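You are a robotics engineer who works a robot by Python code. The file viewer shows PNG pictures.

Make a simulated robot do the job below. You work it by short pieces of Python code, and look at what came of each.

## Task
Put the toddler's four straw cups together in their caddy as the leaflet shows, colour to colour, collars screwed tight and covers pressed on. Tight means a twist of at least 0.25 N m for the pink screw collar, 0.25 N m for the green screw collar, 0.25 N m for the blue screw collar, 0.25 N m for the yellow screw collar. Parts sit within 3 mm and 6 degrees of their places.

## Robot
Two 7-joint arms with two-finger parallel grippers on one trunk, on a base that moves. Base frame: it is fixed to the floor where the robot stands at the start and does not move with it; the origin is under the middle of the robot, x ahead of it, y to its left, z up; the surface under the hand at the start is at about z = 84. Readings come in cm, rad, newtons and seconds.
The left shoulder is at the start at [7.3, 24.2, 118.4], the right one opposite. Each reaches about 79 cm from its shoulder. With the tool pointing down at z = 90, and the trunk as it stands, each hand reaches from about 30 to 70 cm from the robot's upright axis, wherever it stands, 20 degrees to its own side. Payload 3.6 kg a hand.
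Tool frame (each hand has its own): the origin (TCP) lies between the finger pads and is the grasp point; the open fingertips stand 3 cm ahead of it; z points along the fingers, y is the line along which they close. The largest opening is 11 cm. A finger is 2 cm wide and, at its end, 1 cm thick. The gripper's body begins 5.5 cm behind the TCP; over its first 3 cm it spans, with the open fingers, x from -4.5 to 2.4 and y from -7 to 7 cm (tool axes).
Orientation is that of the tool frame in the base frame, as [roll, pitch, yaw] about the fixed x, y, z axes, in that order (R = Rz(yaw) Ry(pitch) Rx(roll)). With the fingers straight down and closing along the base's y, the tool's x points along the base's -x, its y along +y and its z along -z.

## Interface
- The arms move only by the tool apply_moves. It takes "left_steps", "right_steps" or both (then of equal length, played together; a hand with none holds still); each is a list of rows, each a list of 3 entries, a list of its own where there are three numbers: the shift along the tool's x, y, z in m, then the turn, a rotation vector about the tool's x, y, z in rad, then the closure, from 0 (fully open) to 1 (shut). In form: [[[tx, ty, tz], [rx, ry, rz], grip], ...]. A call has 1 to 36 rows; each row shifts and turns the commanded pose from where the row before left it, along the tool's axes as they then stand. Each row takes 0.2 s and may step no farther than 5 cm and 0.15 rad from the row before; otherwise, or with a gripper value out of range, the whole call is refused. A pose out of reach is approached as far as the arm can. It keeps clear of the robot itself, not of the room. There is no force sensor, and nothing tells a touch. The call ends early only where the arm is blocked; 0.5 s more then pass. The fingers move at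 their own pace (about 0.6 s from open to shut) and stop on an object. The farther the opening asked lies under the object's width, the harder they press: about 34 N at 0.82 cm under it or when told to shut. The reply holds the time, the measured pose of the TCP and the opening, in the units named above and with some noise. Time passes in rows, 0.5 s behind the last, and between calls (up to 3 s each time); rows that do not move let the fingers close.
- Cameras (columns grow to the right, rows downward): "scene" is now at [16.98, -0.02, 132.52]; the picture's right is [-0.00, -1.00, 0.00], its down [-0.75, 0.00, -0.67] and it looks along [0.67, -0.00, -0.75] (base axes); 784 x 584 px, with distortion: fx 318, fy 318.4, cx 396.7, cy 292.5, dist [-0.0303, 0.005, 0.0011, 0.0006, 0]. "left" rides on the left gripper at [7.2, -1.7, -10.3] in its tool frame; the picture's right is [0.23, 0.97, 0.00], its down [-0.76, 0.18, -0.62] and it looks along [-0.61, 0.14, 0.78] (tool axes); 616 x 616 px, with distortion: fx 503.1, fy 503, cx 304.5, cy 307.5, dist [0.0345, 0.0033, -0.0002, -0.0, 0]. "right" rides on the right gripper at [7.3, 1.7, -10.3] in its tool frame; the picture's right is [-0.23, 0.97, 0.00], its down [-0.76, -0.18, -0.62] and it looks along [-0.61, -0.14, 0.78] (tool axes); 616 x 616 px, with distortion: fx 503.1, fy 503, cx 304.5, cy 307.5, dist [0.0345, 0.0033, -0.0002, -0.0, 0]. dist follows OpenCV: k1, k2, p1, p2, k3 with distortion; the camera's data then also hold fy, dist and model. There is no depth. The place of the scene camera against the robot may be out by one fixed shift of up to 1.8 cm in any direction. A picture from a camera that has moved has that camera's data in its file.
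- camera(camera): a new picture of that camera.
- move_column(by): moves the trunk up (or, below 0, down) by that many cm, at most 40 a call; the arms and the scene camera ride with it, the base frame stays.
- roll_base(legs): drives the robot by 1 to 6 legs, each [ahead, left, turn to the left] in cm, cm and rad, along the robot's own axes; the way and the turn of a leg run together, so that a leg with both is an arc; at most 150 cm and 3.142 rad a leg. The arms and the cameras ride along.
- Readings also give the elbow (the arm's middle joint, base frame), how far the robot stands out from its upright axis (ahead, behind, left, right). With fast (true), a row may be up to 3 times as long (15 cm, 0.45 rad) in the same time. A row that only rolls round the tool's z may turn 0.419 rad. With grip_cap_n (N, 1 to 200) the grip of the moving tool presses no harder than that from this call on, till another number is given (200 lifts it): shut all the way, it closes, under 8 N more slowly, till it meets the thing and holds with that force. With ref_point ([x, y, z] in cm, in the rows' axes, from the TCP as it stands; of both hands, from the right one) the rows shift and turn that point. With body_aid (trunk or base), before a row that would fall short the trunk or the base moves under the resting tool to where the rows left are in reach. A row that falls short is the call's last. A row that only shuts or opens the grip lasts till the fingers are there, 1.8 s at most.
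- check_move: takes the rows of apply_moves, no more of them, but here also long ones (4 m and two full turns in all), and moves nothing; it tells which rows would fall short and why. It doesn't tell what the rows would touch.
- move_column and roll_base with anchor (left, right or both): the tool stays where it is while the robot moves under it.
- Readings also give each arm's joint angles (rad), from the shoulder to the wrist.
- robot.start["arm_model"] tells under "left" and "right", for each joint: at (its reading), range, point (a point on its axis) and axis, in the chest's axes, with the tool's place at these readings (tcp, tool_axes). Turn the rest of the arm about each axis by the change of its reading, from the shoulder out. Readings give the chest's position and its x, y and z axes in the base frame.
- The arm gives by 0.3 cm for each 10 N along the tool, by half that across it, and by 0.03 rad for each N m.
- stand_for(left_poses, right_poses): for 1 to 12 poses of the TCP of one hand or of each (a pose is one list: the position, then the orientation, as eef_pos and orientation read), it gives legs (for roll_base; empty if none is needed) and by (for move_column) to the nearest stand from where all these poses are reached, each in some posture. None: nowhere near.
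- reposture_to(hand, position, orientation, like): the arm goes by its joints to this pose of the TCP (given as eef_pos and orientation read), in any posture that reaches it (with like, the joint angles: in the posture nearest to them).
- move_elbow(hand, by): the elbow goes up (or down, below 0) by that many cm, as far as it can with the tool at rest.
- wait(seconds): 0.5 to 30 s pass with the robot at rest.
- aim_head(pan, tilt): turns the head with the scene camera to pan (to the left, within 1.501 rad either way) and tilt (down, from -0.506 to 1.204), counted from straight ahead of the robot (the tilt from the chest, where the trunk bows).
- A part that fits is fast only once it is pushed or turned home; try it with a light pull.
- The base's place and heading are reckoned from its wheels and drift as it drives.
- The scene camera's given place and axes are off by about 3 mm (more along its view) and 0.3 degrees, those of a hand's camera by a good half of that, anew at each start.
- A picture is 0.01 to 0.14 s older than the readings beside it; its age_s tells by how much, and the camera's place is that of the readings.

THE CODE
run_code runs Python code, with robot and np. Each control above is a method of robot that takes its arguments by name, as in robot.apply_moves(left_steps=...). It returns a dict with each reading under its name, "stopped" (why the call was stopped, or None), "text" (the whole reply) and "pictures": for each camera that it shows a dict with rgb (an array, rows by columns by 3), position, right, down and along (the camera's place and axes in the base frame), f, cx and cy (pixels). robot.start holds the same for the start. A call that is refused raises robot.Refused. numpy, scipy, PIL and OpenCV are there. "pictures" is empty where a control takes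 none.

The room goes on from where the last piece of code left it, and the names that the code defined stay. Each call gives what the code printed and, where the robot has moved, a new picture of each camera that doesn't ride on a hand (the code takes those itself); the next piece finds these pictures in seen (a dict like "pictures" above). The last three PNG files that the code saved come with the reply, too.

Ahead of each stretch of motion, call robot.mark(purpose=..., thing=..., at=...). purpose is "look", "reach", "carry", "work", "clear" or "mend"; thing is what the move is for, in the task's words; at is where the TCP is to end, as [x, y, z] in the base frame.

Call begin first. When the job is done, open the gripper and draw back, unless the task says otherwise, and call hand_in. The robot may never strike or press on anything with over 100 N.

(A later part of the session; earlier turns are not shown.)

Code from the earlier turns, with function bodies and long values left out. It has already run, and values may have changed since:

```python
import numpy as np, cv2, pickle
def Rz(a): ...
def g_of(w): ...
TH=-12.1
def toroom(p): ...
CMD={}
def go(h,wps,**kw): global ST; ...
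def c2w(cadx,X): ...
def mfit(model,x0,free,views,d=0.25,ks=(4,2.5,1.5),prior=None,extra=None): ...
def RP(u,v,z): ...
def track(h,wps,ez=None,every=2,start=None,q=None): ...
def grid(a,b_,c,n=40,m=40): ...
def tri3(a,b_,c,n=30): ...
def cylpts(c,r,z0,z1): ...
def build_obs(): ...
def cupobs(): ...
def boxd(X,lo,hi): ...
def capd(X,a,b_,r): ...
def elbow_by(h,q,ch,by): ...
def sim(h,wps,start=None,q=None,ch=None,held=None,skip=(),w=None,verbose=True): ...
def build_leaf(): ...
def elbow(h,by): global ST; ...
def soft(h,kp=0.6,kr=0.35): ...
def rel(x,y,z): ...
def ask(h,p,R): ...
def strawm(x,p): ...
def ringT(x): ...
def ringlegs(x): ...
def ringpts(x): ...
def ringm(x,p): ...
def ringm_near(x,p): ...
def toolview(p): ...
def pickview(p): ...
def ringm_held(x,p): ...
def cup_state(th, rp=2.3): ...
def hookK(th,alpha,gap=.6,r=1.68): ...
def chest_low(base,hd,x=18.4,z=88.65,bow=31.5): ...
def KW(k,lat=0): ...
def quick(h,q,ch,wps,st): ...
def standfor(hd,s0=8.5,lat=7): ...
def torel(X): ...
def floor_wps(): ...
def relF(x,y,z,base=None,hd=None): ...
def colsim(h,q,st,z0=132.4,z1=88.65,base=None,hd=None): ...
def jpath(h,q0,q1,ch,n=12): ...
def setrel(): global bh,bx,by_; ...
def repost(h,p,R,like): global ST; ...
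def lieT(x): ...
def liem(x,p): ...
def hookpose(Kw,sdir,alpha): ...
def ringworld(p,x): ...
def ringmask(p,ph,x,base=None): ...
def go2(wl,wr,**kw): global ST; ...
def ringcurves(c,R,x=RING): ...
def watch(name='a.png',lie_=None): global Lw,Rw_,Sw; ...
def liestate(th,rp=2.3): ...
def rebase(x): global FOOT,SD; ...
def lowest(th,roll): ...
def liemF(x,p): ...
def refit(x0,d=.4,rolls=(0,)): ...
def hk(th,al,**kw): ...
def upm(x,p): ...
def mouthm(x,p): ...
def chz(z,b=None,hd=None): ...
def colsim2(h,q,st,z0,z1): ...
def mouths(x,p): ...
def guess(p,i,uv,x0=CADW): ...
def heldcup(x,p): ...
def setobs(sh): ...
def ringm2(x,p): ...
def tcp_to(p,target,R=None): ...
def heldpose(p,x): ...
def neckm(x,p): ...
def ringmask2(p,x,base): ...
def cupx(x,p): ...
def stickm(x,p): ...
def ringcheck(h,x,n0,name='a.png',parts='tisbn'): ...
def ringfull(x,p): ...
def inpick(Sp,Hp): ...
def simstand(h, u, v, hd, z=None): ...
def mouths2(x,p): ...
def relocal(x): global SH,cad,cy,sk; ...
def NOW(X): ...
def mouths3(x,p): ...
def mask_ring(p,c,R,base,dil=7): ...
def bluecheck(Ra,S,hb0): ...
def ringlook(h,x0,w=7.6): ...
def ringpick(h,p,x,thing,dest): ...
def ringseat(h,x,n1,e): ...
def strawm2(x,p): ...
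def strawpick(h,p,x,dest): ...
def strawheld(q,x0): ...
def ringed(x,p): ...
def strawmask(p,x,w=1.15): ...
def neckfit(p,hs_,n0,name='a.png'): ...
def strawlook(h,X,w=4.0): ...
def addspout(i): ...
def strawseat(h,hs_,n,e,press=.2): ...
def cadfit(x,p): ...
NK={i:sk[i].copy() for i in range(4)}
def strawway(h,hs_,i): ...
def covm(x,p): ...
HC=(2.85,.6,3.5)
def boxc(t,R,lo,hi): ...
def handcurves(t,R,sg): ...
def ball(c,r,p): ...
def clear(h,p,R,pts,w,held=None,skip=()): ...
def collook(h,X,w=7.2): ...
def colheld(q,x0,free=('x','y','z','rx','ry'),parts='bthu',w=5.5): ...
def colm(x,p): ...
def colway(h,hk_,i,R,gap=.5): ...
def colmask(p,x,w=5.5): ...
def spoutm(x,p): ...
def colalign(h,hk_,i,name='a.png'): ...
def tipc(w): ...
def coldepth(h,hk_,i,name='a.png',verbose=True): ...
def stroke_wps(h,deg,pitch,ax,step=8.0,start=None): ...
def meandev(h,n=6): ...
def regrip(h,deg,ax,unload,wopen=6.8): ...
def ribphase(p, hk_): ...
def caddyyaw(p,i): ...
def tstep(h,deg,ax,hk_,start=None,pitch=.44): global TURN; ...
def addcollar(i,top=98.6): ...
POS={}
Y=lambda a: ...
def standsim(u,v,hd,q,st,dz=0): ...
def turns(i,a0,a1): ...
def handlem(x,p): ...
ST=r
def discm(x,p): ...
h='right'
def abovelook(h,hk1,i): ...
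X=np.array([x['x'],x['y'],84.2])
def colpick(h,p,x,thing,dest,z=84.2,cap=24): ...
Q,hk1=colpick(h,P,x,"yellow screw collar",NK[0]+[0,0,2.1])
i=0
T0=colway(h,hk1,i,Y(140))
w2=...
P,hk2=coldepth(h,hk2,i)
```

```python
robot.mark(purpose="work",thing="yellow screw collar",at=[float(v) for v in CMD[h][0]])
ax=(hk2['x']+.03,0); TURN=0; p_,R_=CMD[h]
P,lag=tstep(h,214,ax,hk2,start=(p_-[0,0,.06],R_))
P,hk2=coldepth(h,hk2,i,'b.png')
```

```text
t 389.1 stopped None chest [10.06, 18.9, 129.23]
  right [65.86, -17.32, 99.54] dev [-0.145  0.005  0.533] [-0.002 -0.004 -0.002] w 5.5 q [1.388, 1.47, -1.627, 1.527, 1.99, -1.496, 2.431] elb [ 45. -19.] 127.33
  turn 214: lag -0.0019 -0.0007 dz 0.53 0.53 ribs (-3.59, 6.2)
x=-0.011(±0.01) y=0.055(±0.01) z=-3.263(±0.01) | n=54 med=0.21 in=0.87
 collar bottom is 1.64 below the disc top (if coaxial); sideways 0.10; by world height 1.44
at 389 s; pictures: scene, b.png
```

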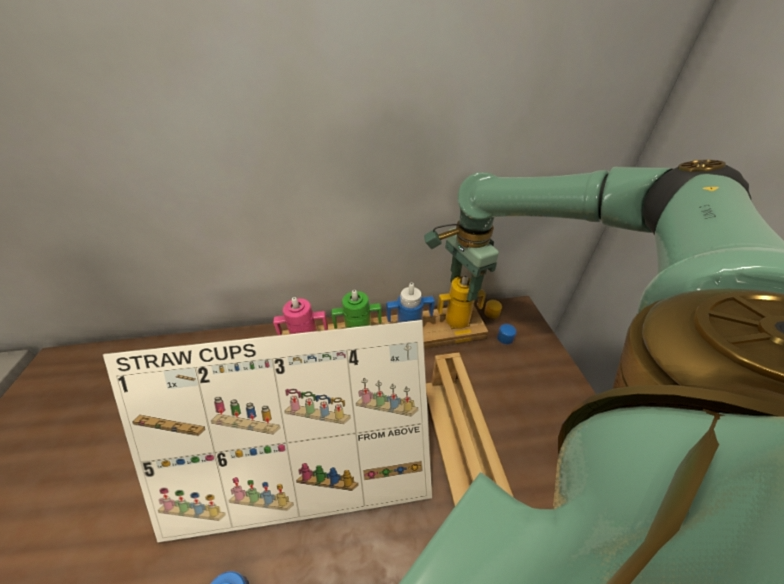

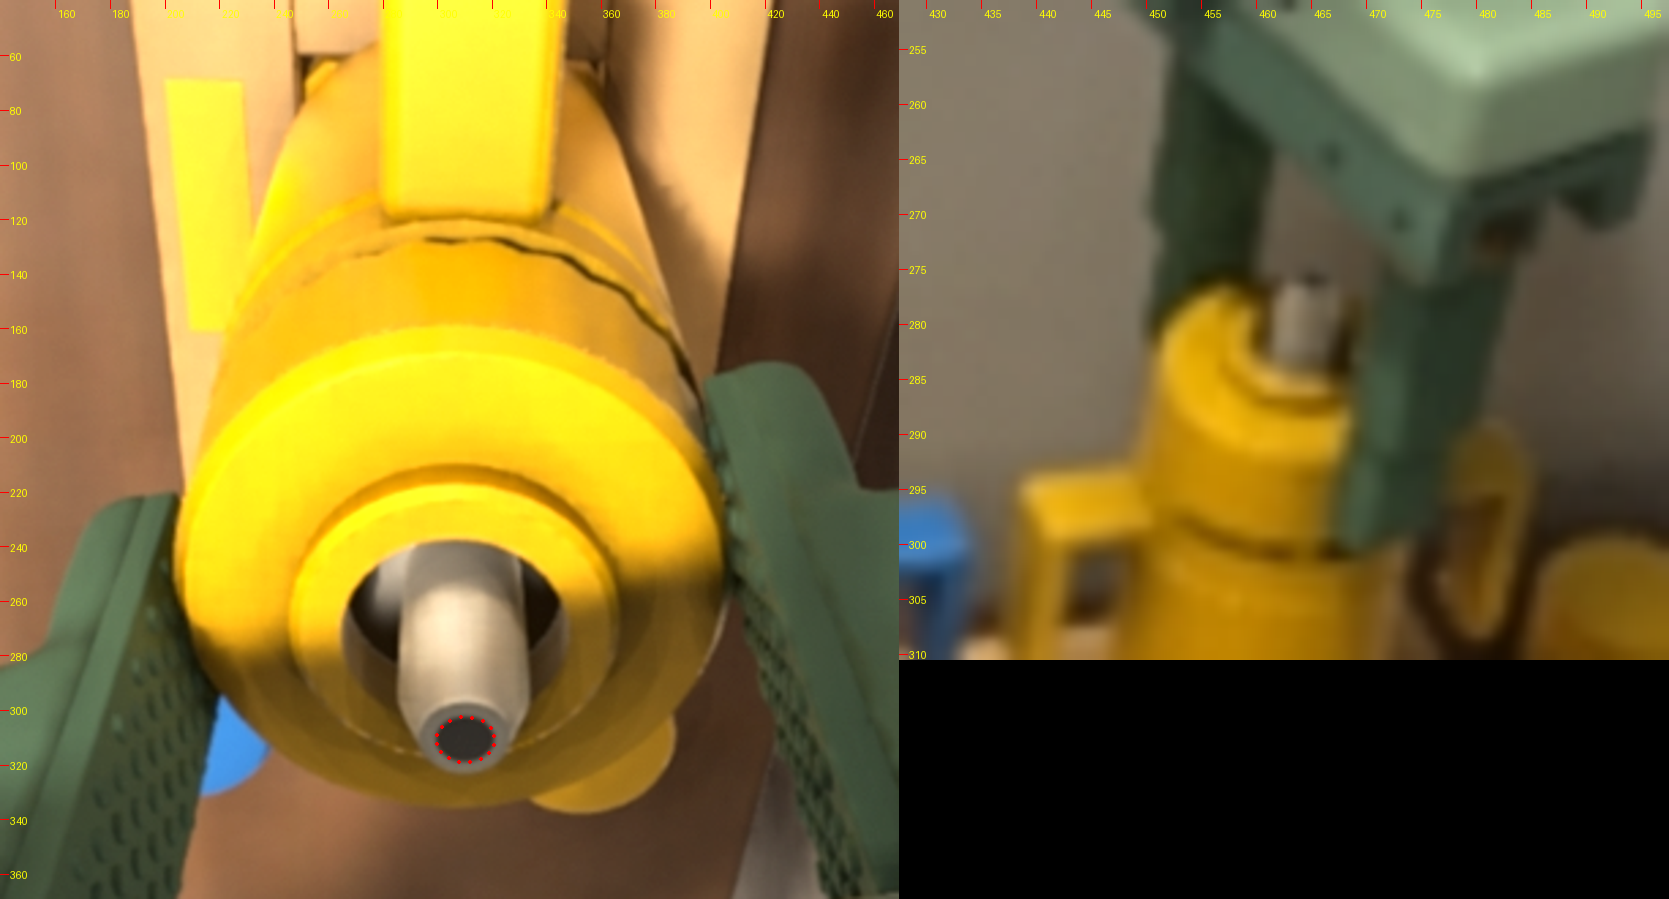

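```python
go(h,regrip(h,201,ax,0.35)); go(h,[dict(g=1,g0=1,n=1)],grip_cap_n=16)
P,hk2=coldepth(h,hk2,i,'b.png'); print('ribs',ribphase(P,hk2))
p_,R_=CMD[h]; ax=(hk2['x']+.03,0)
P,lag=tstep(h,206,ax,hk2,start=(p_-[0,0,.12],R_))
P,hk2=coldepth(h,hk2,i)
```

```text
t 392.5 stopped None chest [10.17, 18.79, 129.12]
  right [66.06, -17.55, 99.43] dev [ 0.053 -0.191  0.073] [ 0.001 -0.    -0.005] w 6.78 q [1.279, 1.471, -1.51, 1.522, 1.988, -1.508, -1.075] elb [ 45. -19.] 126.91
t 394.0 stopped None chest [10.16, 18.79, 129.12]
  right [65.99, -17.46, 99.63] dev [-0.017 -0.101  0.273] [ 0.001  0.001 -0.005] w 5.4 q [1.279, 1.47, -1.508, 1.52, 1.99, -1.513, -1.073] elb [ 45. -19.] 126.91
x=0.089(±0.01) y=0.052(±0.01) z=-3.241(±0.01) | n=55 med=0.21 in=0.91
 collar bottom is 1.55 below the disc top (if coaxial); sideways -0.02; by world height 1.43
ribs (3.88, 9.7)
t 399.6 stopped None chest [10.12, 18.79, 129.17]
  right [65.77, -17.19, 99.43] dev [-0.19  -0.058  0.445] [-0.005  0.001 -0.005] w 5.4 q [1.363, 1.464, -1.609, 1.527, 1.983, -1.494, 2.529] elb [ 45. -19.] 127.41
  turn 420: lag -0.0046 -0.0045 dz 0.44 0.30 ribs (6.81, 6.1)
x=0.064(±0.01) y=0.059(±0.01) z=-3.231(±0.01) | n=52 med=0.23 in=0.87
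 collar bottom is 1.83 below the disc top (if coaxial); sideways 0.04; by world height 1.66
at 400 s; pictures: scene, b.png, a.png
```

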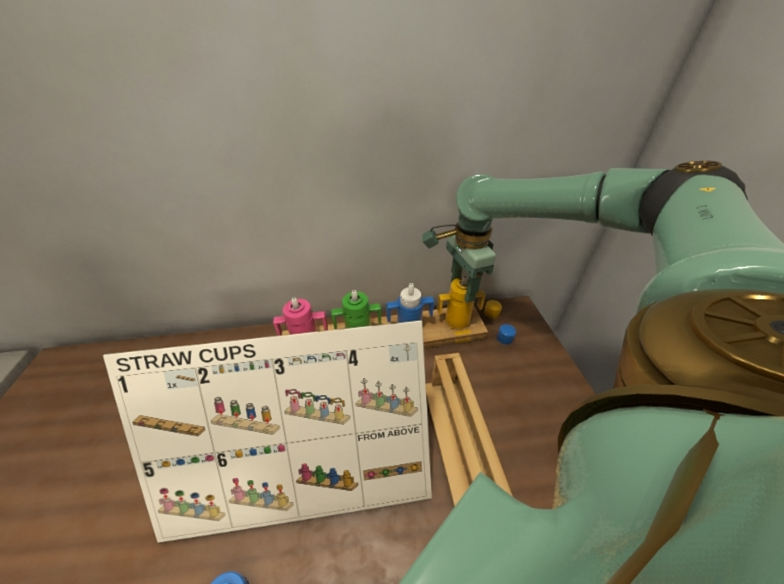

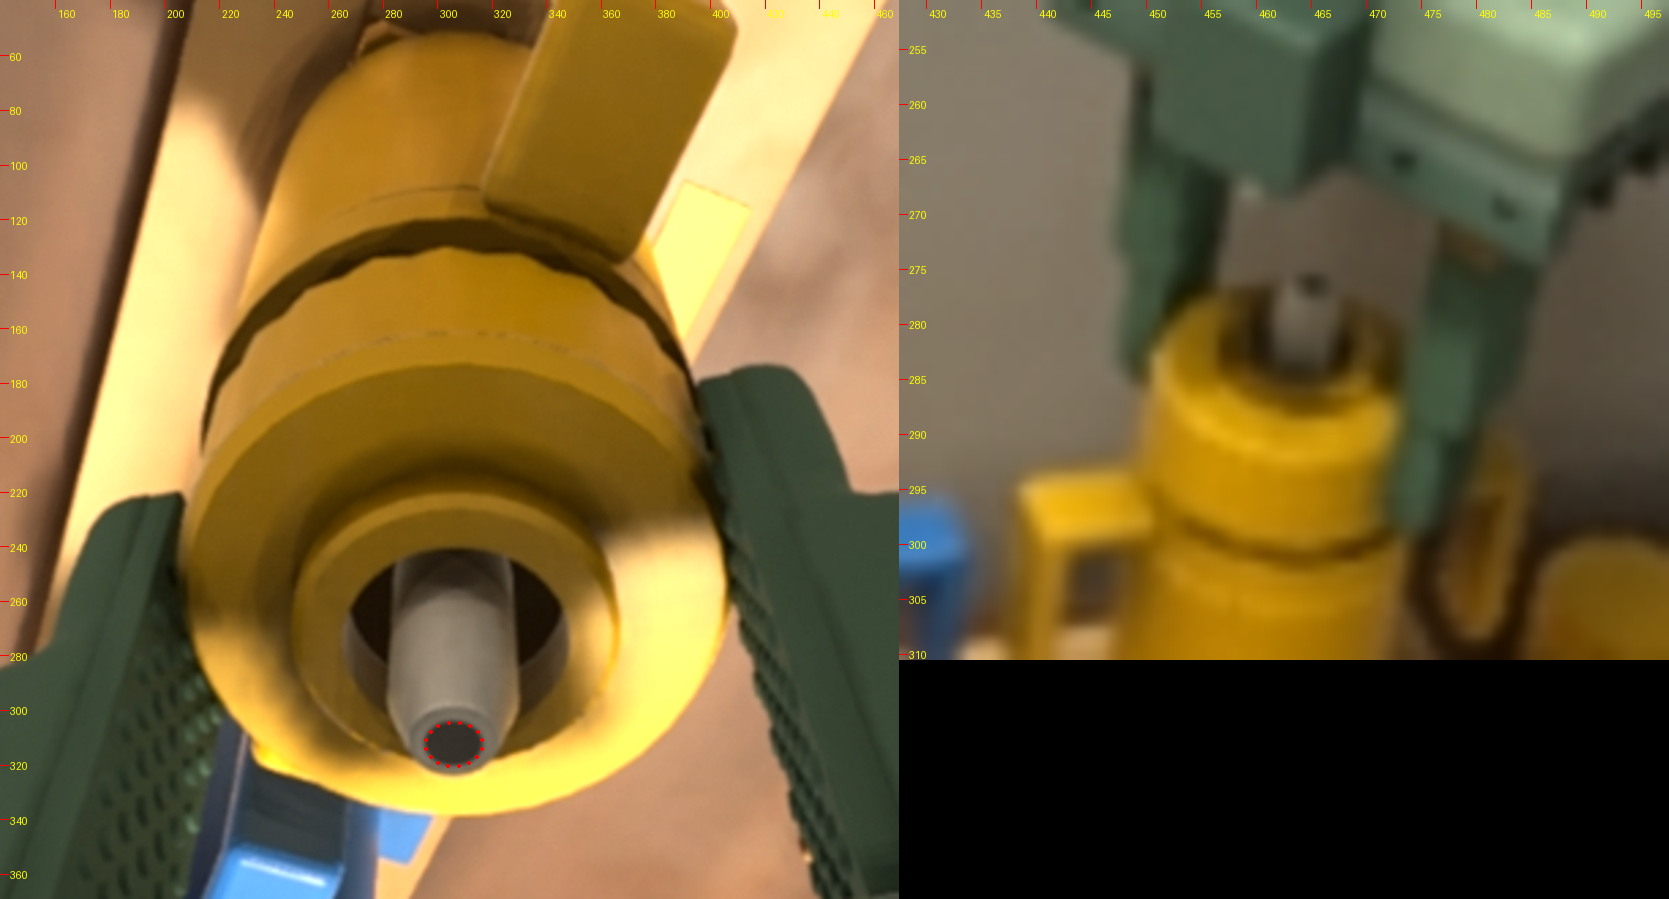

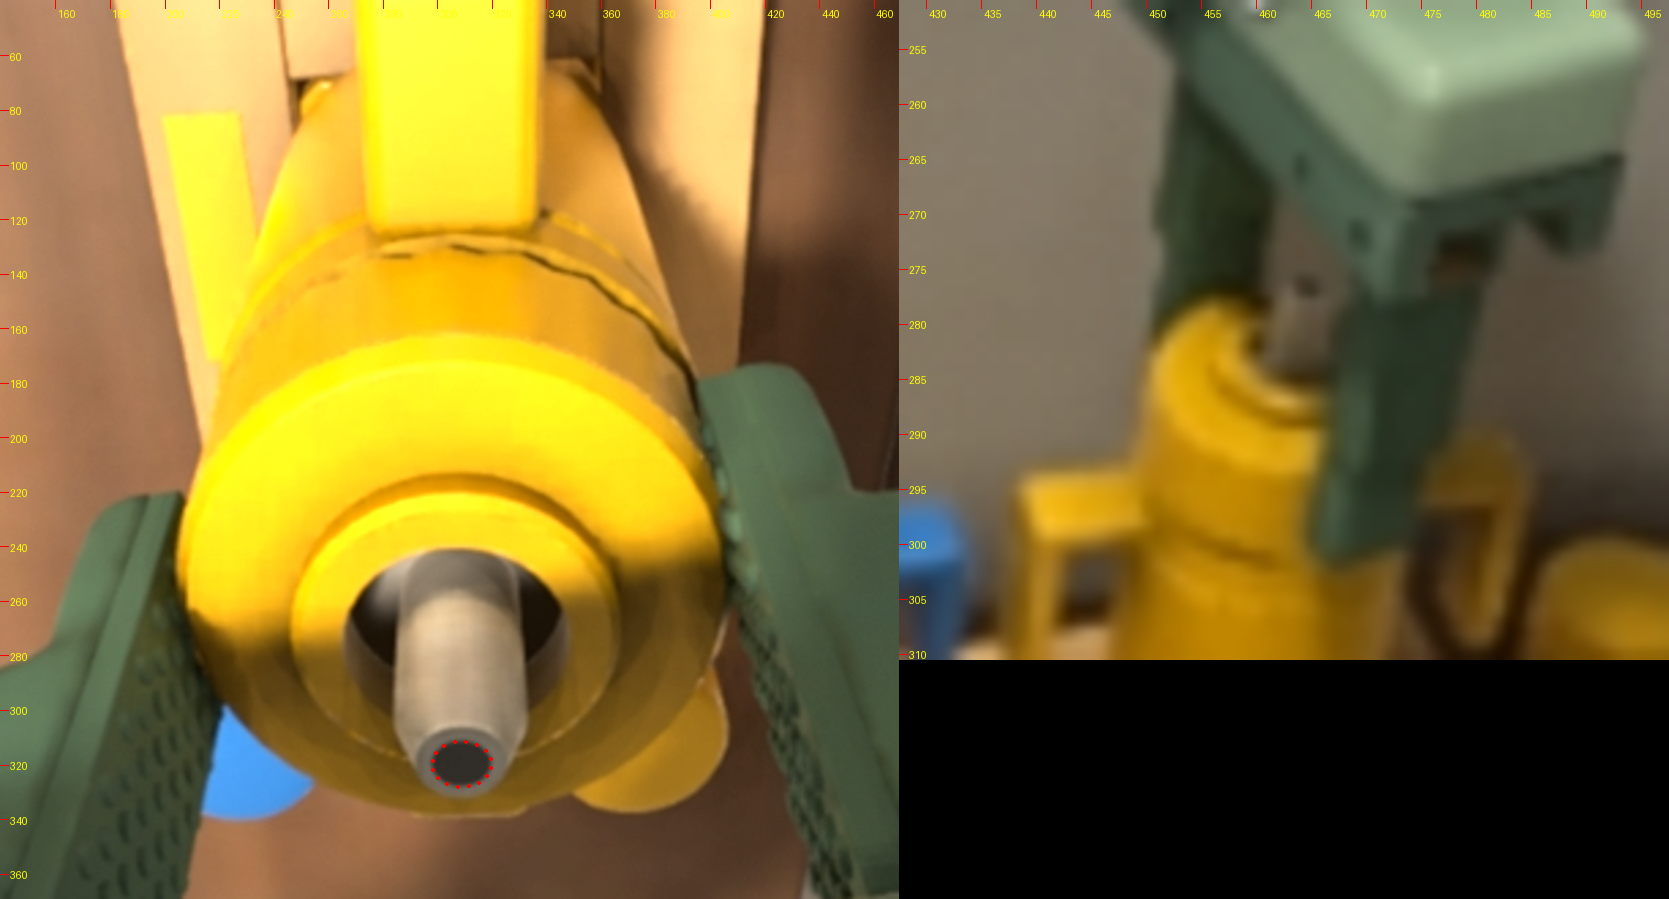

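```python
go(h,regrip(h,150,ax,0.38)); go(h,[dict(g=1,g0=1,n=1)],grip_cap_n=16)
P,hk2=coldepth(h,hk2,i,'b.png'); print('ribs',ribphase(P,hk2),meandev(h,2)[1])
p_,R_=CMD[h]; ax=(hk2['x']+.03,0)
P,base=tstep(h,110,ax,hk2,start=(p_-[0,0,.08],R_))
P,lag=tstep(h,16,ax,hk2); print('torque',(lag-base)/.03)
P,hk3=coldepth(h,hk2,i)
```

```text
t 402.4 stopped None chest [10.17, 18.78, 129.17]
  right [65.97, -17.28, 99.52] dev [ 0.013 -0.029  0.155] [ 0.004  0.001 -0.001] w 6.77 q [1.203, 1.468, -1.422, 1.525, 1.986, -1.522, -0.094] elb [ 45. -19.] 126.79
t 403.6 stopped None chest [10.17, 18.78, 129.16]
  right [65.93, -17.31, 99.48] dev [-0.027 -0.059  0.115] [-0.001 -0.006 -0.006] w 5.35 q [1.201, 1.471, -1.424, 1.532, 1.976, -1.515, -0.084] elb [ 45. -19.] 126.71
x=-0.116(±0.01) y=0.053(±0.01) z=-3.319(±0.04) | n=40 med=0.22 in=0.85
 collar bottom is 1.76 below the disc top (if coaxial); sideways -0.05; by world height 1.46
ribs (3.77, 8.4) [-0.002 -0.004 -0.003]
t 406.8 stopped None chest [10.16, 18.78, 129.17]
  right [65.9, -17.42, 99.51] dev [-0.067 -0.028  0.359] [-0.005  0.001 -0.005] w 5.35 q [1.176, 1.464, -1.398, 1.52, 1.981, -1.525, 1.831] elb [ 45. -19.] 126.74
  turn 530: lag -0.0047 -0.0030 dz 0.36 0.24 ribs (4.43, 5.5)
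t 407.5 stopped None chest [10.17, 18.78, 129.17]
  right [65.87, -17.41, 99.5] dev [-0.076 -0.006  0.369] [-0.004  0.001 -0.002] w 5.35 q [1.173, 1.464, -1.395, 1.524, 1.977, -1.525, 2.114] elb [ 45. -19.] 126.74
  turn 546: lag -0.0025 -0.0045 dz 0.37 0.22 ribs (5.46, 1.9)
torque 0.012389151053742957
x=-0.107(±0.01) y=0.053(±0.01) z=-3.404(±0.02) | n=45 med=0.29 in=0.91
 collar bottom is 2.01 below the disc top (if coaxial); sideways 0.03; by world height 1.76
at 407 s; pictures: scene, b.png, a.png
```

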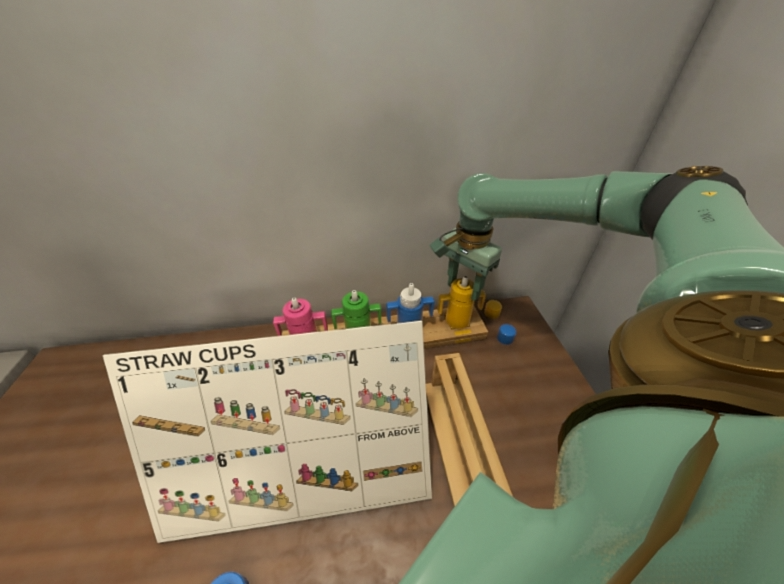

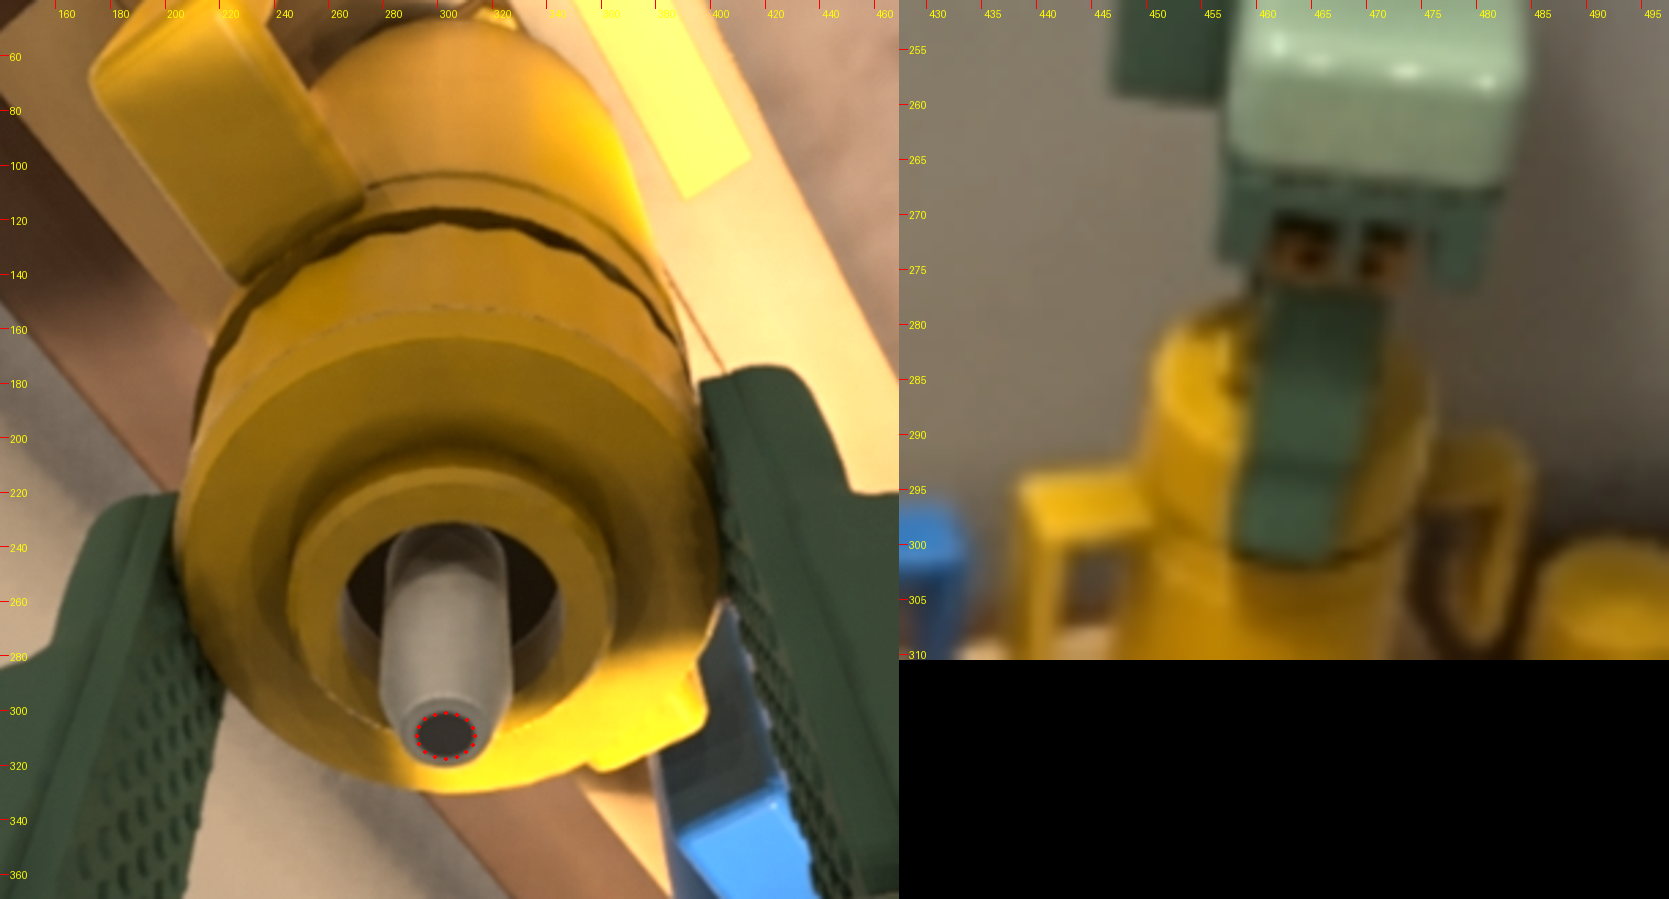

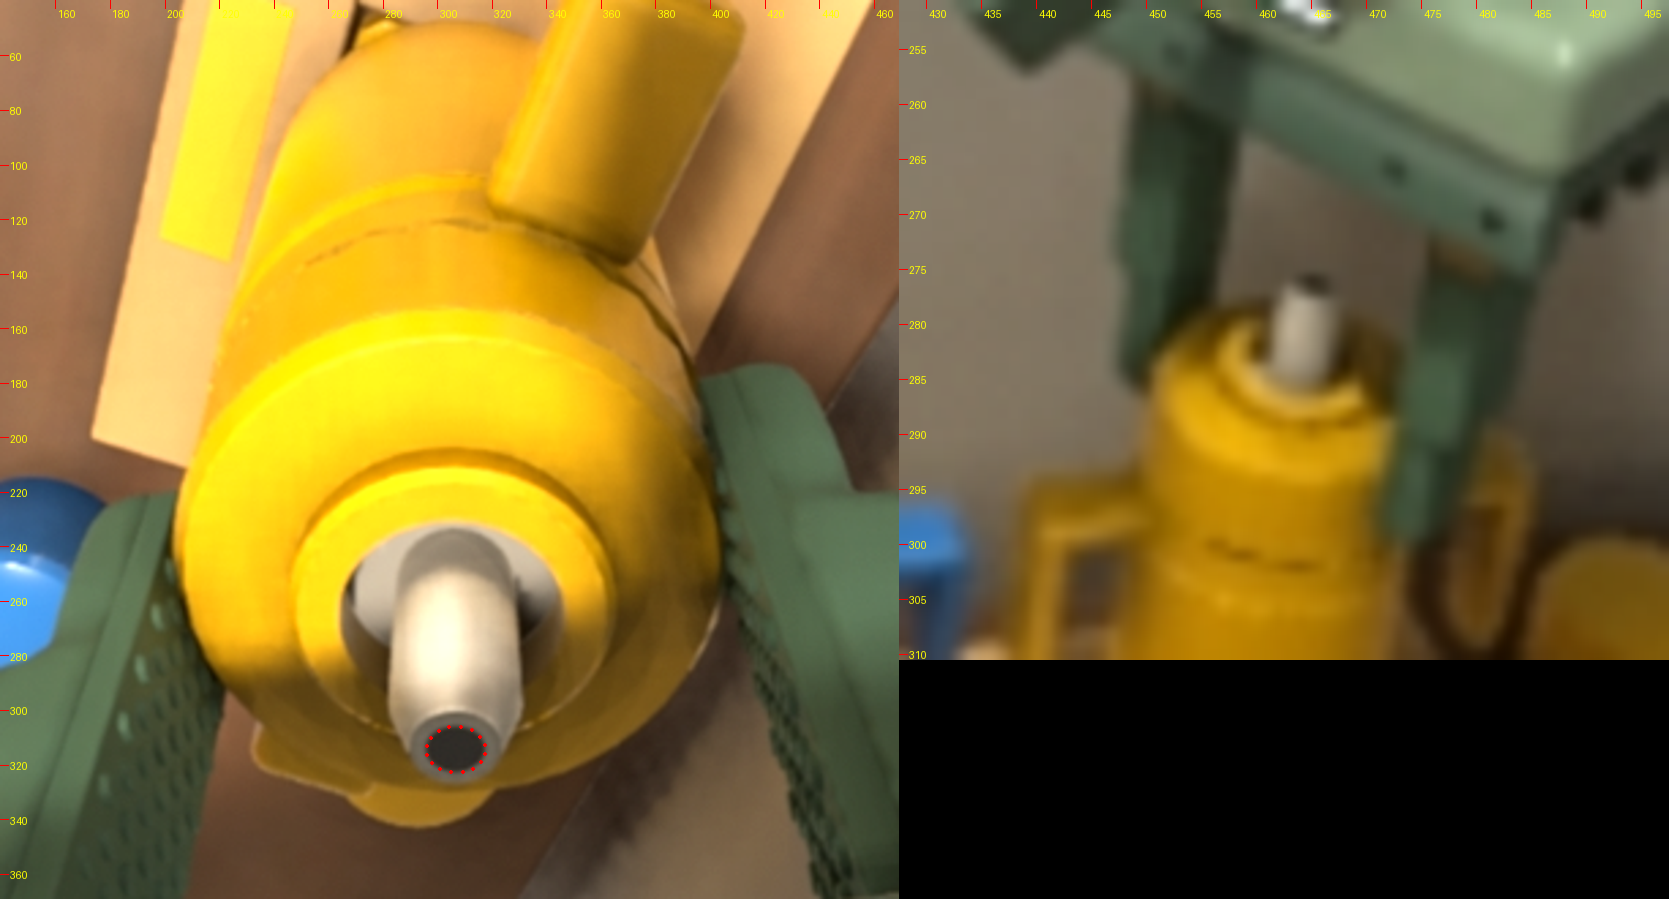

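```python
def tighten(h,ax,hk_,base,first=7,nmax=5,goal=.43):
    st=first
    for k in range(nmax):
        P,lag=tstep(h,st,ax,hk_); tq=(lag-base)/.03; print('torque',round(tq,2),'w',ST[h+'_gripper_width'])
        if tq>goal: break
        st=7 if tq<.1 else float(np.clip((.55-tq)/.09,2.5,5))
    return P,tq
base=-.0037
P,tq=tighten(h,ax,hk2,base,nmax=4)
P,hk3=coldepth(h,hk2,i)
```

```text
t 408.0 stopped None chest [10.15, 18.77, 129.17]
  right [65.86, -17.46, 99.5] dev [-0.076 -0.052  0.377] [-0.     0.     0.011] w 5.36 q [1.169, 1.466, -1.393, 1.52, 1.981, -1.522, 2.217] elb [ 45. -19.] 126.74
  turn 553: lag 0.0107 0.0121 dz 0.38 0.26 ribs (6.77, 2.4)
torque 0.5 w 5.36
x=-0.103(±0.01) y=0.052(±0.01) z=-3.411(±0.02) | n=51 med=0.31 in=0.88
 collar bottom is 2.03 below the disc top (if coaxial); sideways 0.04; by world height 1.75
at 408 s; pictures: scene, a.png
```

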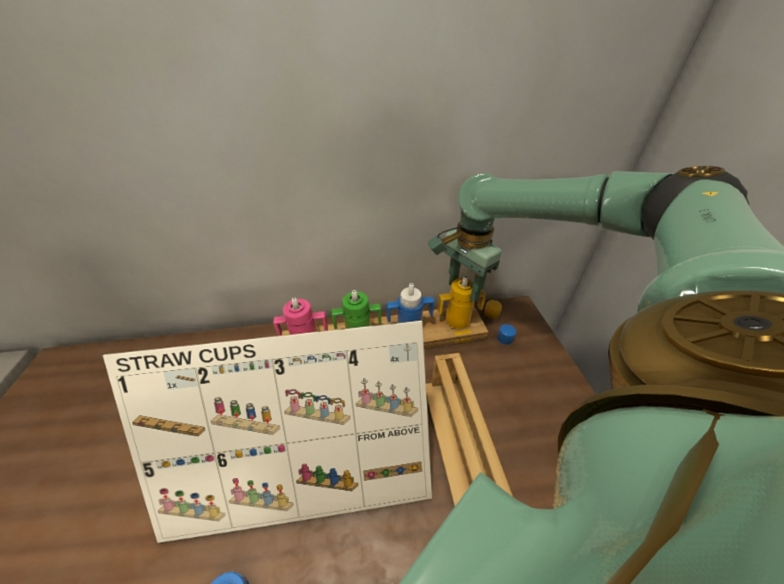

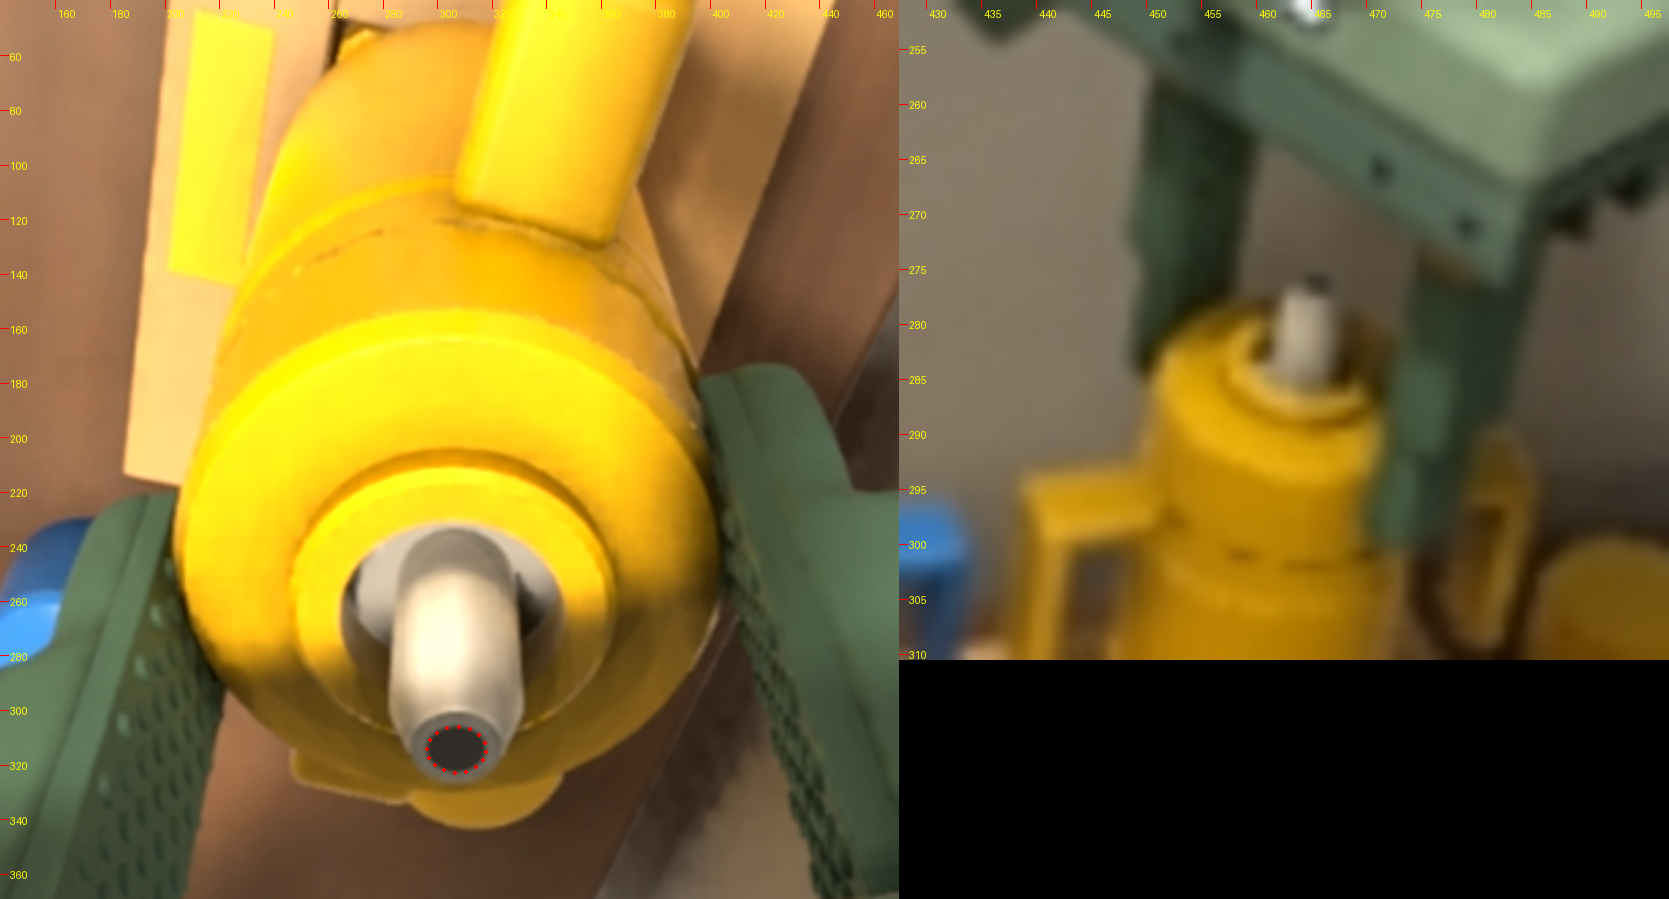

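```python
addcollar(0)
X=POS['bcol']; print(toroom(X))
T0=colway(h,hk1,1,Y(140))
for ya in (90,):
    w1=[dict(d=[0,0,6.5],g=g_of(7.2)),dict(p=RP(62,4,114),R=Y(-35)),dict(p=RP(54,16,118),R=Y(0)),dict(p=RP(42,29,118),R=Y(35)),dict(p=RP(30,39,109),R=Y(68)),dict(p=X+[0,0,14],R=Y(ya)),dict(p=X+[0,0,8.5])]
    w2=[dict(p=X+[0,0,3.5]),dict(d=[0,0,2],g=g_of(5.4),held=HC,skip=('bcol',)),dict(p=RP(28,39,106)),dict(p=RP(40,29,118),R=Y(105)),dict(p=RP(53,15,118),R=Y(120)),dict(p=RP(63,9,110),R=Y(135)),dict(p=T0+[0,0,3.6],R=Y(140)),dict(p=T0-[0,0,2],skip=('bcol','cup1','spout1'))]
    print(ya); _=sim(h,w1+w2+stroke_wps(h,214,.44,(0,0),step=72,start=(T0-[0,0,2],Y(140))),w=7.2)
```

```text
[25.204 42.272]
90
[68.1 -3.2] 105.6 err 0.0 lim 0.67 q6min 1.56 q [ 1.28  1.51 -1.32  1.57  2.09 -1.75  2.33] elb [ 44. -20.] 128 col0:fing=0.5 cup0:fing=1.1 spout0:fing=2.7
[62.  4.] 114.0 err 0.0 lim 0.54 q6min 1.79 q [ 1.43  1.49 -1.22  1.88  2.32 -2.12  2.37] elb [ 45. -19.] 129 spout0:fing=4.1 backwall:=5.1 col0:fing=5.3
[54. 16.] 118.0 err 0.0 lim 0.31 q6min 2.14 q [ 1.56  1.19 -1.21  2.07  2.55 -2.33  2.4 ] elb [ 50. -12.] 129 
[42. 29.] 118.0 err 0.0 lim 0.29 q6min 2.33 q [ 1.6   0.69 -1.24  2.13  2.57 -2.34  2.35] elb [53.  4.] 129 leaf:fing=4.2
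[30. 39.] 109.0 err 0.0 lim 0.32 q6min 2.34 q [ 1.31  0.19 -1.3   1.99  2.27 -2.42  2.1 ] elb [48. 18.] 120 leaf:elbow=3.0
[25.2 42.3] 98.2 err 0.0 lim 0.32 q6min 2.43 q [ 0.89  0.   -1.27  1.81  1.87 -2.54  1.63] elb [39. 18.] 108 leaf:elbow=-0.8
[25.2 42.3] 92.7 err 0.0 lim 0.33 q6min 2.46 q [ 0.69 -0.01 -1.2   1.72  1.57 -2.46  1.39] elb [35. 16.] 104 leaf:elbow=1.1 bcol:fing=2.9
[25.2 42.3] 87.7 err 0.0 lim 0.39 q6min 2.25 q [ 0.6  -0.01 -1.2   1.61  1.32 -2.25  1.16] elb [34. 15.] 103 bcol:fing=0.8 leaf:elbow=2.4 rack:elbow=5.7
[25.2 42.3] 89.7 err 0.0 lim 0.39 q6min 2.30 q [ 0.62 -0.01 -1.19  1.65  1.4  -2.35  1.24] elb [34. 15.] 103 leaf:elbow=2.8 rack:elbow=6.0
[28. 39.] 106.0 err 0.0 lim 0.26 q6min 2.42 q [ 1.15  0.14 -1.27  2.    2.23 -2.56  1.82] elb [45. 18.] 115 leaf:elbow=-1.3
[40. 29.] 118.0 err 0.0 lim 0.11 q6min 2.56 q [ 1.44  0.6  -1.06  2.17  2.76 -2.64  1.46] elb [53.  6.] 125 leaf:elbow=-0.4
[53. 15.] 118.0 err 0.0 lim 0.00 q6min 2.66 q [ 1.14  1.11 -0.69  2.12  2.86 -2.81  0.73] elb [ 50. -11.] 124 leaf:held=3.7
[63.  9.] 110.0 err 0.0 lim 0.00 q6min 2.84 q [ 0.65  1.02 -0.22  1.82  2.48 -2.86 -0.04] elb [ 47. -12.] 116 leaf:held=3.2 spout1:held=5.9
[67.6  8.8] 105.1 err 0.0 lim 0.00 q6min 2.86 q [ 0.62  0.81 -0.1   1.59  2.16 -2.86 -0.41] elb [47. -7.] 112 spout1:held=1.0 cup1:held=3.8 backwall:=4.3
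[67.6  8.8] 99.5 err 0.0 lim 0.00 q6min 2.86 q [ 0.53  0.58  0.11  1.54  1.82 -2.86 -0.63] elb [44. -3.] 107 cup2:fing=3.4 cup0:fing=3.7 backwall:=4.3
[67.6  8.8] 99.4 err 0.0 lim 0.03 q6min 2.60 q [ 0.52  0.72 -0.04  1.54  1.78 -2.6   0.52] elb [45. -6.] 109 cup2:fing=3.7 cup0:fing=3.9 backwall:=4.9
[67.6  8.8] 99.3 err 0.0 lim 0.28 q6min 2.42 q [ 0.53  0.82 -0.16  1.54  1.79 -2.42  1.71] elb [45. -8.] 111 cup2:fing=2.9 cup0:fing=3.2 col2:fing=4.6
[67.6  8.8] 99.2 err 0.0 lim 0.08 q6min 2.29 q [ 0.56  0.91 -0.28  1.54  1.8  -2.29  2.92] elb [ 46. -10.] 113 cup2:fing=2.9 cup0:fing=3.1 col2:fing=4.6
at 408 s; pictures: none, as the robot has not moved
```

```python
for ya,eb in ((90,6),(90,10),(130,10),(50,10)):
    w1=[dict(d=[0,0,6.5],g=g_of(7.2)),dict(p=RP(62,4,114),R=Y(-35)),dict(p=RP(54,16,118),R=Y(0)),dict(p=RP(42,29,118),R=Y(35)),dict(elbow=eb),dict(p=RP(30,39,109),R=Y(35+(ya-35)*.6)),dict(p=X+[0,0,14],R=Y(ya)),dict(p=X+[0,0,8.5])]
    w2=[dict(p=X+[0,0,3.5]),dict(d=[0,0,2],g=g_of(5.4),held=HC,skip=('bcol',)),dict(p=RP(28,39,106)),dict(p=RP(40,29,118),R=Y(ya+(140-ya)*.3)),dict(p=RP(53,15,118),R=Y(ya+(140-ya)*.6)),dict(p=RP(63,9,110),R=Y(135)),dict(p=T0+[0,0,3.6],R=Y(140)),dict(p=T0-[0,0,2],skip=('bcol','cup1','spout1'))]
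    print(ya,eb); _=sim(h,w1+w2+stroke_wps(h,214,.44,(0,0),step=107,start=(T0-[0,0,2],Y(140))),w=7.2)
```

```text
lb [48. 18.] 124 leaf:elbow=-0.5
[40. 29.] 118.0 err 0.0 lim 0.34 q6min 2.01 q [ 1.69  0.68 -1.35  2.17  2.53 -2.19  1.1 ] elb [53.  4.] 131 leaf:held=4.8
[53. 15.] 118.0 err 0.0 lim 0.27 q6min 2.21 q [ 1.49  1.22 -1.12  2.12  2.58 -2.37  0.35] elb [ 50. -12.] 128 leaf:held=3.7
[63.  9.] 110.0 err 0.0 lim 0.32 q6min 2.12 q [ 1.1   1.3  -0.93  1.82  2.2  -2.12 -0.52] elb [ 48. -15.] 125 leaf:held=3.2 spout1:held=5.9
[67.6  8.8] 105.1 err 0.0 lim 0.70 q6min 2.02 q [ 1.01  1.2  -0.9   1.59  2.03 -2.02 -0.82] elb [ 49. -13.] 123 spout1:held=1.0 cup1:held=3.8 backwall:=4.3
[67.6  8.8] 99.5 err 0.0 lim 0.87 q6min 1.85 q [ 0.89  1.16 -0.9   1.54  1.88 -1.85 -0.92] elb [ 48. -13.] 121 cup2:fing=3.4 cup0:fing=3.7 backwall:=4.3
[67.6  8.8] 99.3 err 0.0 lim 0.97 q6min 1.78 q [ 0.99  1.18 -1.04  1.54  1.9  -1.78  0.92] elb [ 49. -13.] 122 cup2:fing=3.0 cup0:fing=3.3 backwall:=4.9
[67.6  8.8] 99.2 err 0.0 lim 0.23 q6min 1.72 q [ 1.08  1.2  -1.17  1.54  1.91 -1.72  2.77] elb [ 49. -13.] 123 cup2:fing=2.9 cup0:fing=3.1 col2:fing=4.5
90 10
[68.1 -3.2] 105.6 err 0.0 lim 0.67 q6min 1.56 q [ 1.28  1.51 -1.32  1.57  2.09 -1.75  2.33] elb [ 44. -20.] 128 col0:fing=0.5 cup0:fing=1.1 spout0:fing=2.7
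[62.  4.] 114.0 err 0.0 lim 0.54 q6min 1.79 q [ 1.43  1.49 -1.22  1.88  2.32 -2.12  2.37] elb [ 45. -19.] 129 spout0:fing=4.1 backwall:=5.1 col0:fing=5.3
[54. 16.] 118.0 err 0.0 lim 0.31 q6min 2.14 q [ 1.56  1.19 -1.21  2.07  2.55 -2.33  2.4 ] elb [ 50. -12.] 129 
[42. 29.] 118.0 err 0.0 lim 0.29 q6min 2.33 q [ 1.6   0.69 -1.24  2.13  2.57 -2.34  2.35] elb [53.  4.] 129 leaf:fing=4.2
  elbow -> 138.9
[30. 39.] 109.0 err 0.0 lim 0.38 q6min 1.69 q [ 1.76  0.22 -1.72  1.99  2.14 -1.69  1.73] elb [49. 18.] 132 leaf:fing=4.9
[25.2 42.3] 98.2 err 0.0 lim 0.43 q6min 1.67 q [ 1.47  0.03 -1.8   1.81  1.85 -1.67  1.39] elb [45. 22.] 123 
[25.2 42.3] 92.7 err 0.0 lim 0.42 q6min 1.61 q [ 1.34  0.02 -1.85  1.72  1.7  -1.61  1.33] elb [44. 22.] 119 bcol:fing=2.9 leaf:elbow=3.3
[25.2 42.3] 87.7 err 0.0 lim 0.41 q6min 1.54 q [ 1.23  0.01 -1.89  1.61  1.58 -1.54  1.26] elb [43. 21.] 116 bcol:fing=0.8 leaf:elbow=1.2
[25.2 42.3] 89.7 err 0.0 lim 0.41 q6min 1.55 q [ 1.27  0.01 -1.87  1.65  1.63 -1.57  1.29] elb [44. 22.] 117 leaf:elbow=1.5
[28. 39.] 106.0 err 0.0 lim 0.43 q6min 1.59 q [ 1.66  0.17 -1.72  2.    2.05 -1.72  1.43] elb [49. 19.] 129 leaf:elbow=2.3
[40. 29.] 118.0 err 0.0 lim 0.34 q6min 1.73 q [ 1.88  0.7  -1.55  2.17  2.46 -1.96  0.94] elb [53.  3.] 135 leaf:held=4.8
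[53. 15.] 118.0 err 0.0 lim 0.31 q6min 1.98 q [ 1.77  1.25 -1.45  2.12  2.51 -2.2   0.22] elb [ 49. -13.] 131 leaf:held=3.7
[63.  9.] 110.0 err 0.0 lim 0.38 q6min 1.96 q [ 1.48  1.34 -1.39  1.82  2.19 -1.96 -0.6 ] elb [ 48. -16.] 128 leaf:held=3.2 spout1:held=5.9
[67.6  8.8] 105.1 err 0.0 lim 0.71 q6min 1.82 q [ 1.37  1.25 -1.39  1.59  2.06 -1.82 -0.9 ] elb [ 49. -13.] 126 spout1:held=1.0 cup1:held=3.8 backwall:=4.3
[67.6  8.8] 99.5 err 0.0 lim 0.84 q6min 1.64 q [ 1.26  1.22 -1.41  1.54  1.94 -1.64 -0.99] elb [ 49. -13.] 125 cup2:fing=3.4 cup0:fing=3.7 backwall:=4.3
[67.6  8.8] 99.3 err 0.0 lim 0.91 q6min 1.59 q [ 1.36  1.22 -1.54  1.54  1.95 -1.59  0.86] elb [ 49. -13.] 125 cup2:fing=3.0 cup0:fing=3.3 backwall:=4.9
[67.6  8.8] 99.2 err 0.0 lim 0.29 q6min 1.54 q [ 1.45  1.22 -1.67  1.54  1.97 -1.54  2.71] elb [ 50. -12.] 126 cup2:fing=2.9 cup0:fing=3.1 col2:fing=4.5
130 10
[68.1 -3.2] 105.6 err 0.0 lim 0.67 q6min 1.56 q [ 1.28  1.51 -1.32  1.57  2.09 -1.75  2.33] elb [ 44. -20.] 128 col0:fing=0.5 cup0:fing=1.1 spout0:fing=2.7
[62.  4.] 114.0 err 0.0 lim 0.54 q6min 1.79 q [ 1.43  1.49 -1.22  1.88  2.32 -2.12  2.37] elb [ 45. -19.] 129 spout0:fing=4.1 backwall:=5.1 col0:fing=5.3
[54. 16.] 118.0 err 0.0 lim 0.31 q6min 2.14 q [ 1.56  1.19 -1.21  2.07  2.55 -2.33  2.4 ] elb [ 50. -12.] 129 
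[42. 29.] 118.0 err 0.0 lim 0.29 q6min 2.33 q [ 1.6   0.69 -1.24  2.13  2.57 -2.34  2.35] elb [53.  4.] 129 leaf:fing=4.2
  elbow -> 138.9
[30. 39.] 109.0 err 0.0 lim 0.38 q6min 1.75 q [ 1.69  0.23 -1.66  1.99  2.15 -1.79  1.36] elb [49. 18.] 130 leaf:fing=4.9
[25.2 42.3] 98.2 err 0.0 lim 0.45 q6min 1.79 q [ 1.36  0.05 -1.7   1.81  1.83 -1.82  0.73] elb [45. 21.] 120 leaf:elbow=3.8
[25.2 42.3] 92.7 err 0.0 lim 0.45 q6min 1.76 q [ 1.23  0.04 -1.74  1.72  1.68 -1.76  0.65] elb [44. 21.] 116 leaf:elbow=0.9 bcol:fing=2.9
[25.2 42.3] 87.7 err 0.0 lim 0.44 q6min 1.68 q [ 1.12  0.03 -1.77  1.61  1.54 -1.68  0.56] elb [42. 20.] 113 leaf:elbow=0.2 bcol:fing=0.8
[25.2 42.3] 89.7 err 0.0 lim 0.44 q6min 1.70 q [ 1.16  0.04 -1.76  1.65  1.6  -1.71  0.6 ] elb [43. 20.] 114 leaf:elbow=0.2
[28. 39.] 106.0 err 0.0 lim 0.45 q6min 1.74 q [ 1.55  0.18 -1.62  2.    2.06 -1.88  0.79] elb [49. 19.] 126 leaf:elbow=0.3
[40. 29.] 118.0 err 0.0 lim 0.34 q6min 1.89 q [ 1.81  0.7  -1.47  2.17  2.48 -2.05  0.51] elb [53.  3.] 134 leaf:held=4.8
[53. 15.] 118.0 err 0.0 lim 0.31 q6min 2.06 q [ 1.71  1.24 -1.37  2.12  2.53 -2.23 -0.03] elb [ 49. -13.] 130 leaf:held=3.7
[63.  9.] 110.0 err 0.0 lim 0.37 q6min 1.98 q [ 1.44  1.34 -1.34  1.82  2.19 -1.98 -0.59] elb [ 48. -16.] 128 leaf:held=3.2 spout1:held=5.9
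[67.6  8.8] 105.1 err 0.0 lim 0.71 q6min 1.84 q [ 1.33  1.25 -1.33  1.59  2.05 -1.84 -0.89] elb [ 49. -13.] 126 spout1:held=1.0 cup1:held=3.8 backwall:=4.3
[67.6  8.8] 99.5 err 0.0 lim 0.84 q6min 1.66 q [ 1.22  1.22 -1.36  1.54  1.93 -1.66 -0.98] elb [ 49. -13.] 124 cup2:fing=3.4 cup0:fing=3.7 backwall:=4.3
[67.6  8.8] 99.3 err 0.0 lim 0.92 q6min 1.61 q [ 1.31  1.22 -1.48  1.54  1.95 -1.61  0.87] elb [ 49. -13.] 125 cup2:fing=3.0 cup0:fing=3.3 backwall:=4.9
[67.6  8.8] 99.2 err 0.0 lim 0.28 q6min 1.56 q [ 1.41  1.22 -1.61  1.54  1.96 -1.56  2.72] elb [ 49. -13.] 126 cup2:fing=2.9 cup0:fing=3.1 col2:fing=4.5
50 10
[68.1 -3.2] 105.6 err 0.0 lim 0.67 q6min 1.56 q [ 1.28  1.51 -1.32  1.57  2.09 -1.75  2.33] elb [ 44. -20.] 128 col0:fing=0.5 cup0:fing=1.1 spout0:fing=2.7
[62.  4.] 114.0 err 0.0 lim 0.54 q6min 1.79 q [ 1.43  1.49 -1.22  1.88  2.32 -2.12  2.37] elb [ 45. -19.] 129 spout0:fing=4.1 backwall:=5.1 col0:fing=5.3
[54. 16.] 118.0 err 0.0 lim 0.31 q6min 2.14 q [ 1.56  1.19 -1.21  2.07  2.55 -2.33  2.4 ] elb [ 50. -12.] 129 
[42. 29.] 118.0 err 0.0 lim 0.29 q6min 2.33 q [ 1.6   0.69 -1.24  2.13  2.57 -2.34  2.35] elb [53.  4.] 129 leaf:fing=4.2
  elbow -> 138.9
[30. 39.] 109.0 err 0.0 lim 0.38 q6min 1.59 q [ 1.83  0.21 -1.79  1.99  2.15 -1.59  2.1 ] elb [49. 18.] 134 leaf:fing=5.0
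[25.2 42.3] 98.2 err 0.0 lim 0.40 q6min 1.51 q [ 1.57 -0.   -1.9   1.81  1.87 -1.51  2.05] elb [45. 23.] 126 
[25.2 42.3] 92.7 err 0.0 lim 0.38 q6min 1.46 q [ 1.45 -0.02 -1.96  1.72  1.73 -1.46  2.01] elb [44. 23.] 122 bcol:fing=2.9
[25.2 42.3] 87.7 err 0.0 lim 0.37 q6min 1.40 q [ 1.33 -0.04 -2.    1.61  1.62 -1.4   1.95] elb [43. 23.] 119 bcol:fing=0.8 leaf:elbow=3.4
[25.2 42.3] 89.7 err 0.0 lim 0.37 q6min 1.41 q [ 1.38 -0.03 -1.99  1.65  1.66 -1.42  1.98] elb [44. 23.] 120 leaf:elbow=3.8
[28. 39.] 106.0 err 0.0 lim 0.39 q6min 1.44 q [ 1.76  0.15 -1.82  2.    2.05 -1.57  2.06] elb [48. 19.] 132 leaf:elbow=5.0
[40. 29.] 118.0 err 0.0 lim 0.34 q6min 1.58 q [ 1.96  0.7  -1.64  2.17  2.45 -1.87  1.36] elb [52.  3.] 137 leaf:held=4.8
[53. 15.] 118.0 err 0.0 lim 0.31 q6min 1.90 q [ 1.84  1.25 -1.52  2.12  2.5  -2.16  0.47] elb [ 49. -13.] 132 leaf:held=3.7
[63.  9.] 110.0 err 0.0 lim 0.39 q6min 1.95 q [ 1.53  1.35 -1.44  1.82  2.19 -1.95 -0.61] elb [ 48. -16.] 128 leaf:held=3.2 spout1:held=5.9
[67.6  8.8] 105.1 err 0.0 lim 0.71 q6min 1.79 q [ 1.42  1.26 -1.45  1.59  2.06 -1.79 -0.91] elb [ 49. -13.] 127 spout1:held=1.0 cup1:held=3.8 backwall:=4.3
[67.6  8.8] 99.5 err 0.0 lim 0.83 q6min 1.62 q [ 1.31  1.22 -1.47  1.54  1.95 -1.62 -0.99] elb [ 49. -13.] 125 cup2:fing=3.4 cup0:fing=3.7 backwall:=4.3
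[67.6  8.8] 99.3 err 0.0 lim 0.90 q6min 1.57 q [ 1.4   1.22 -1.6   1.54  1.96 -1.57  0.86] elb [ 49. -13.] 126 cup2:fing=3.0 cup0:fing=3.3 backwall:=4.9
[67.6  8.8] 99.2 err 0.0 lim 0.30 q6min 1.52 q [ 1.5   1.22 -1.74  1.54  1.97 -1.52  2.71] elb [ 50. -12.] 127 cup2:fing=2.9 cup0:fing=3.1 col2:fing=4.5
at 408 s; pictures: none, as the robot has not moved
```

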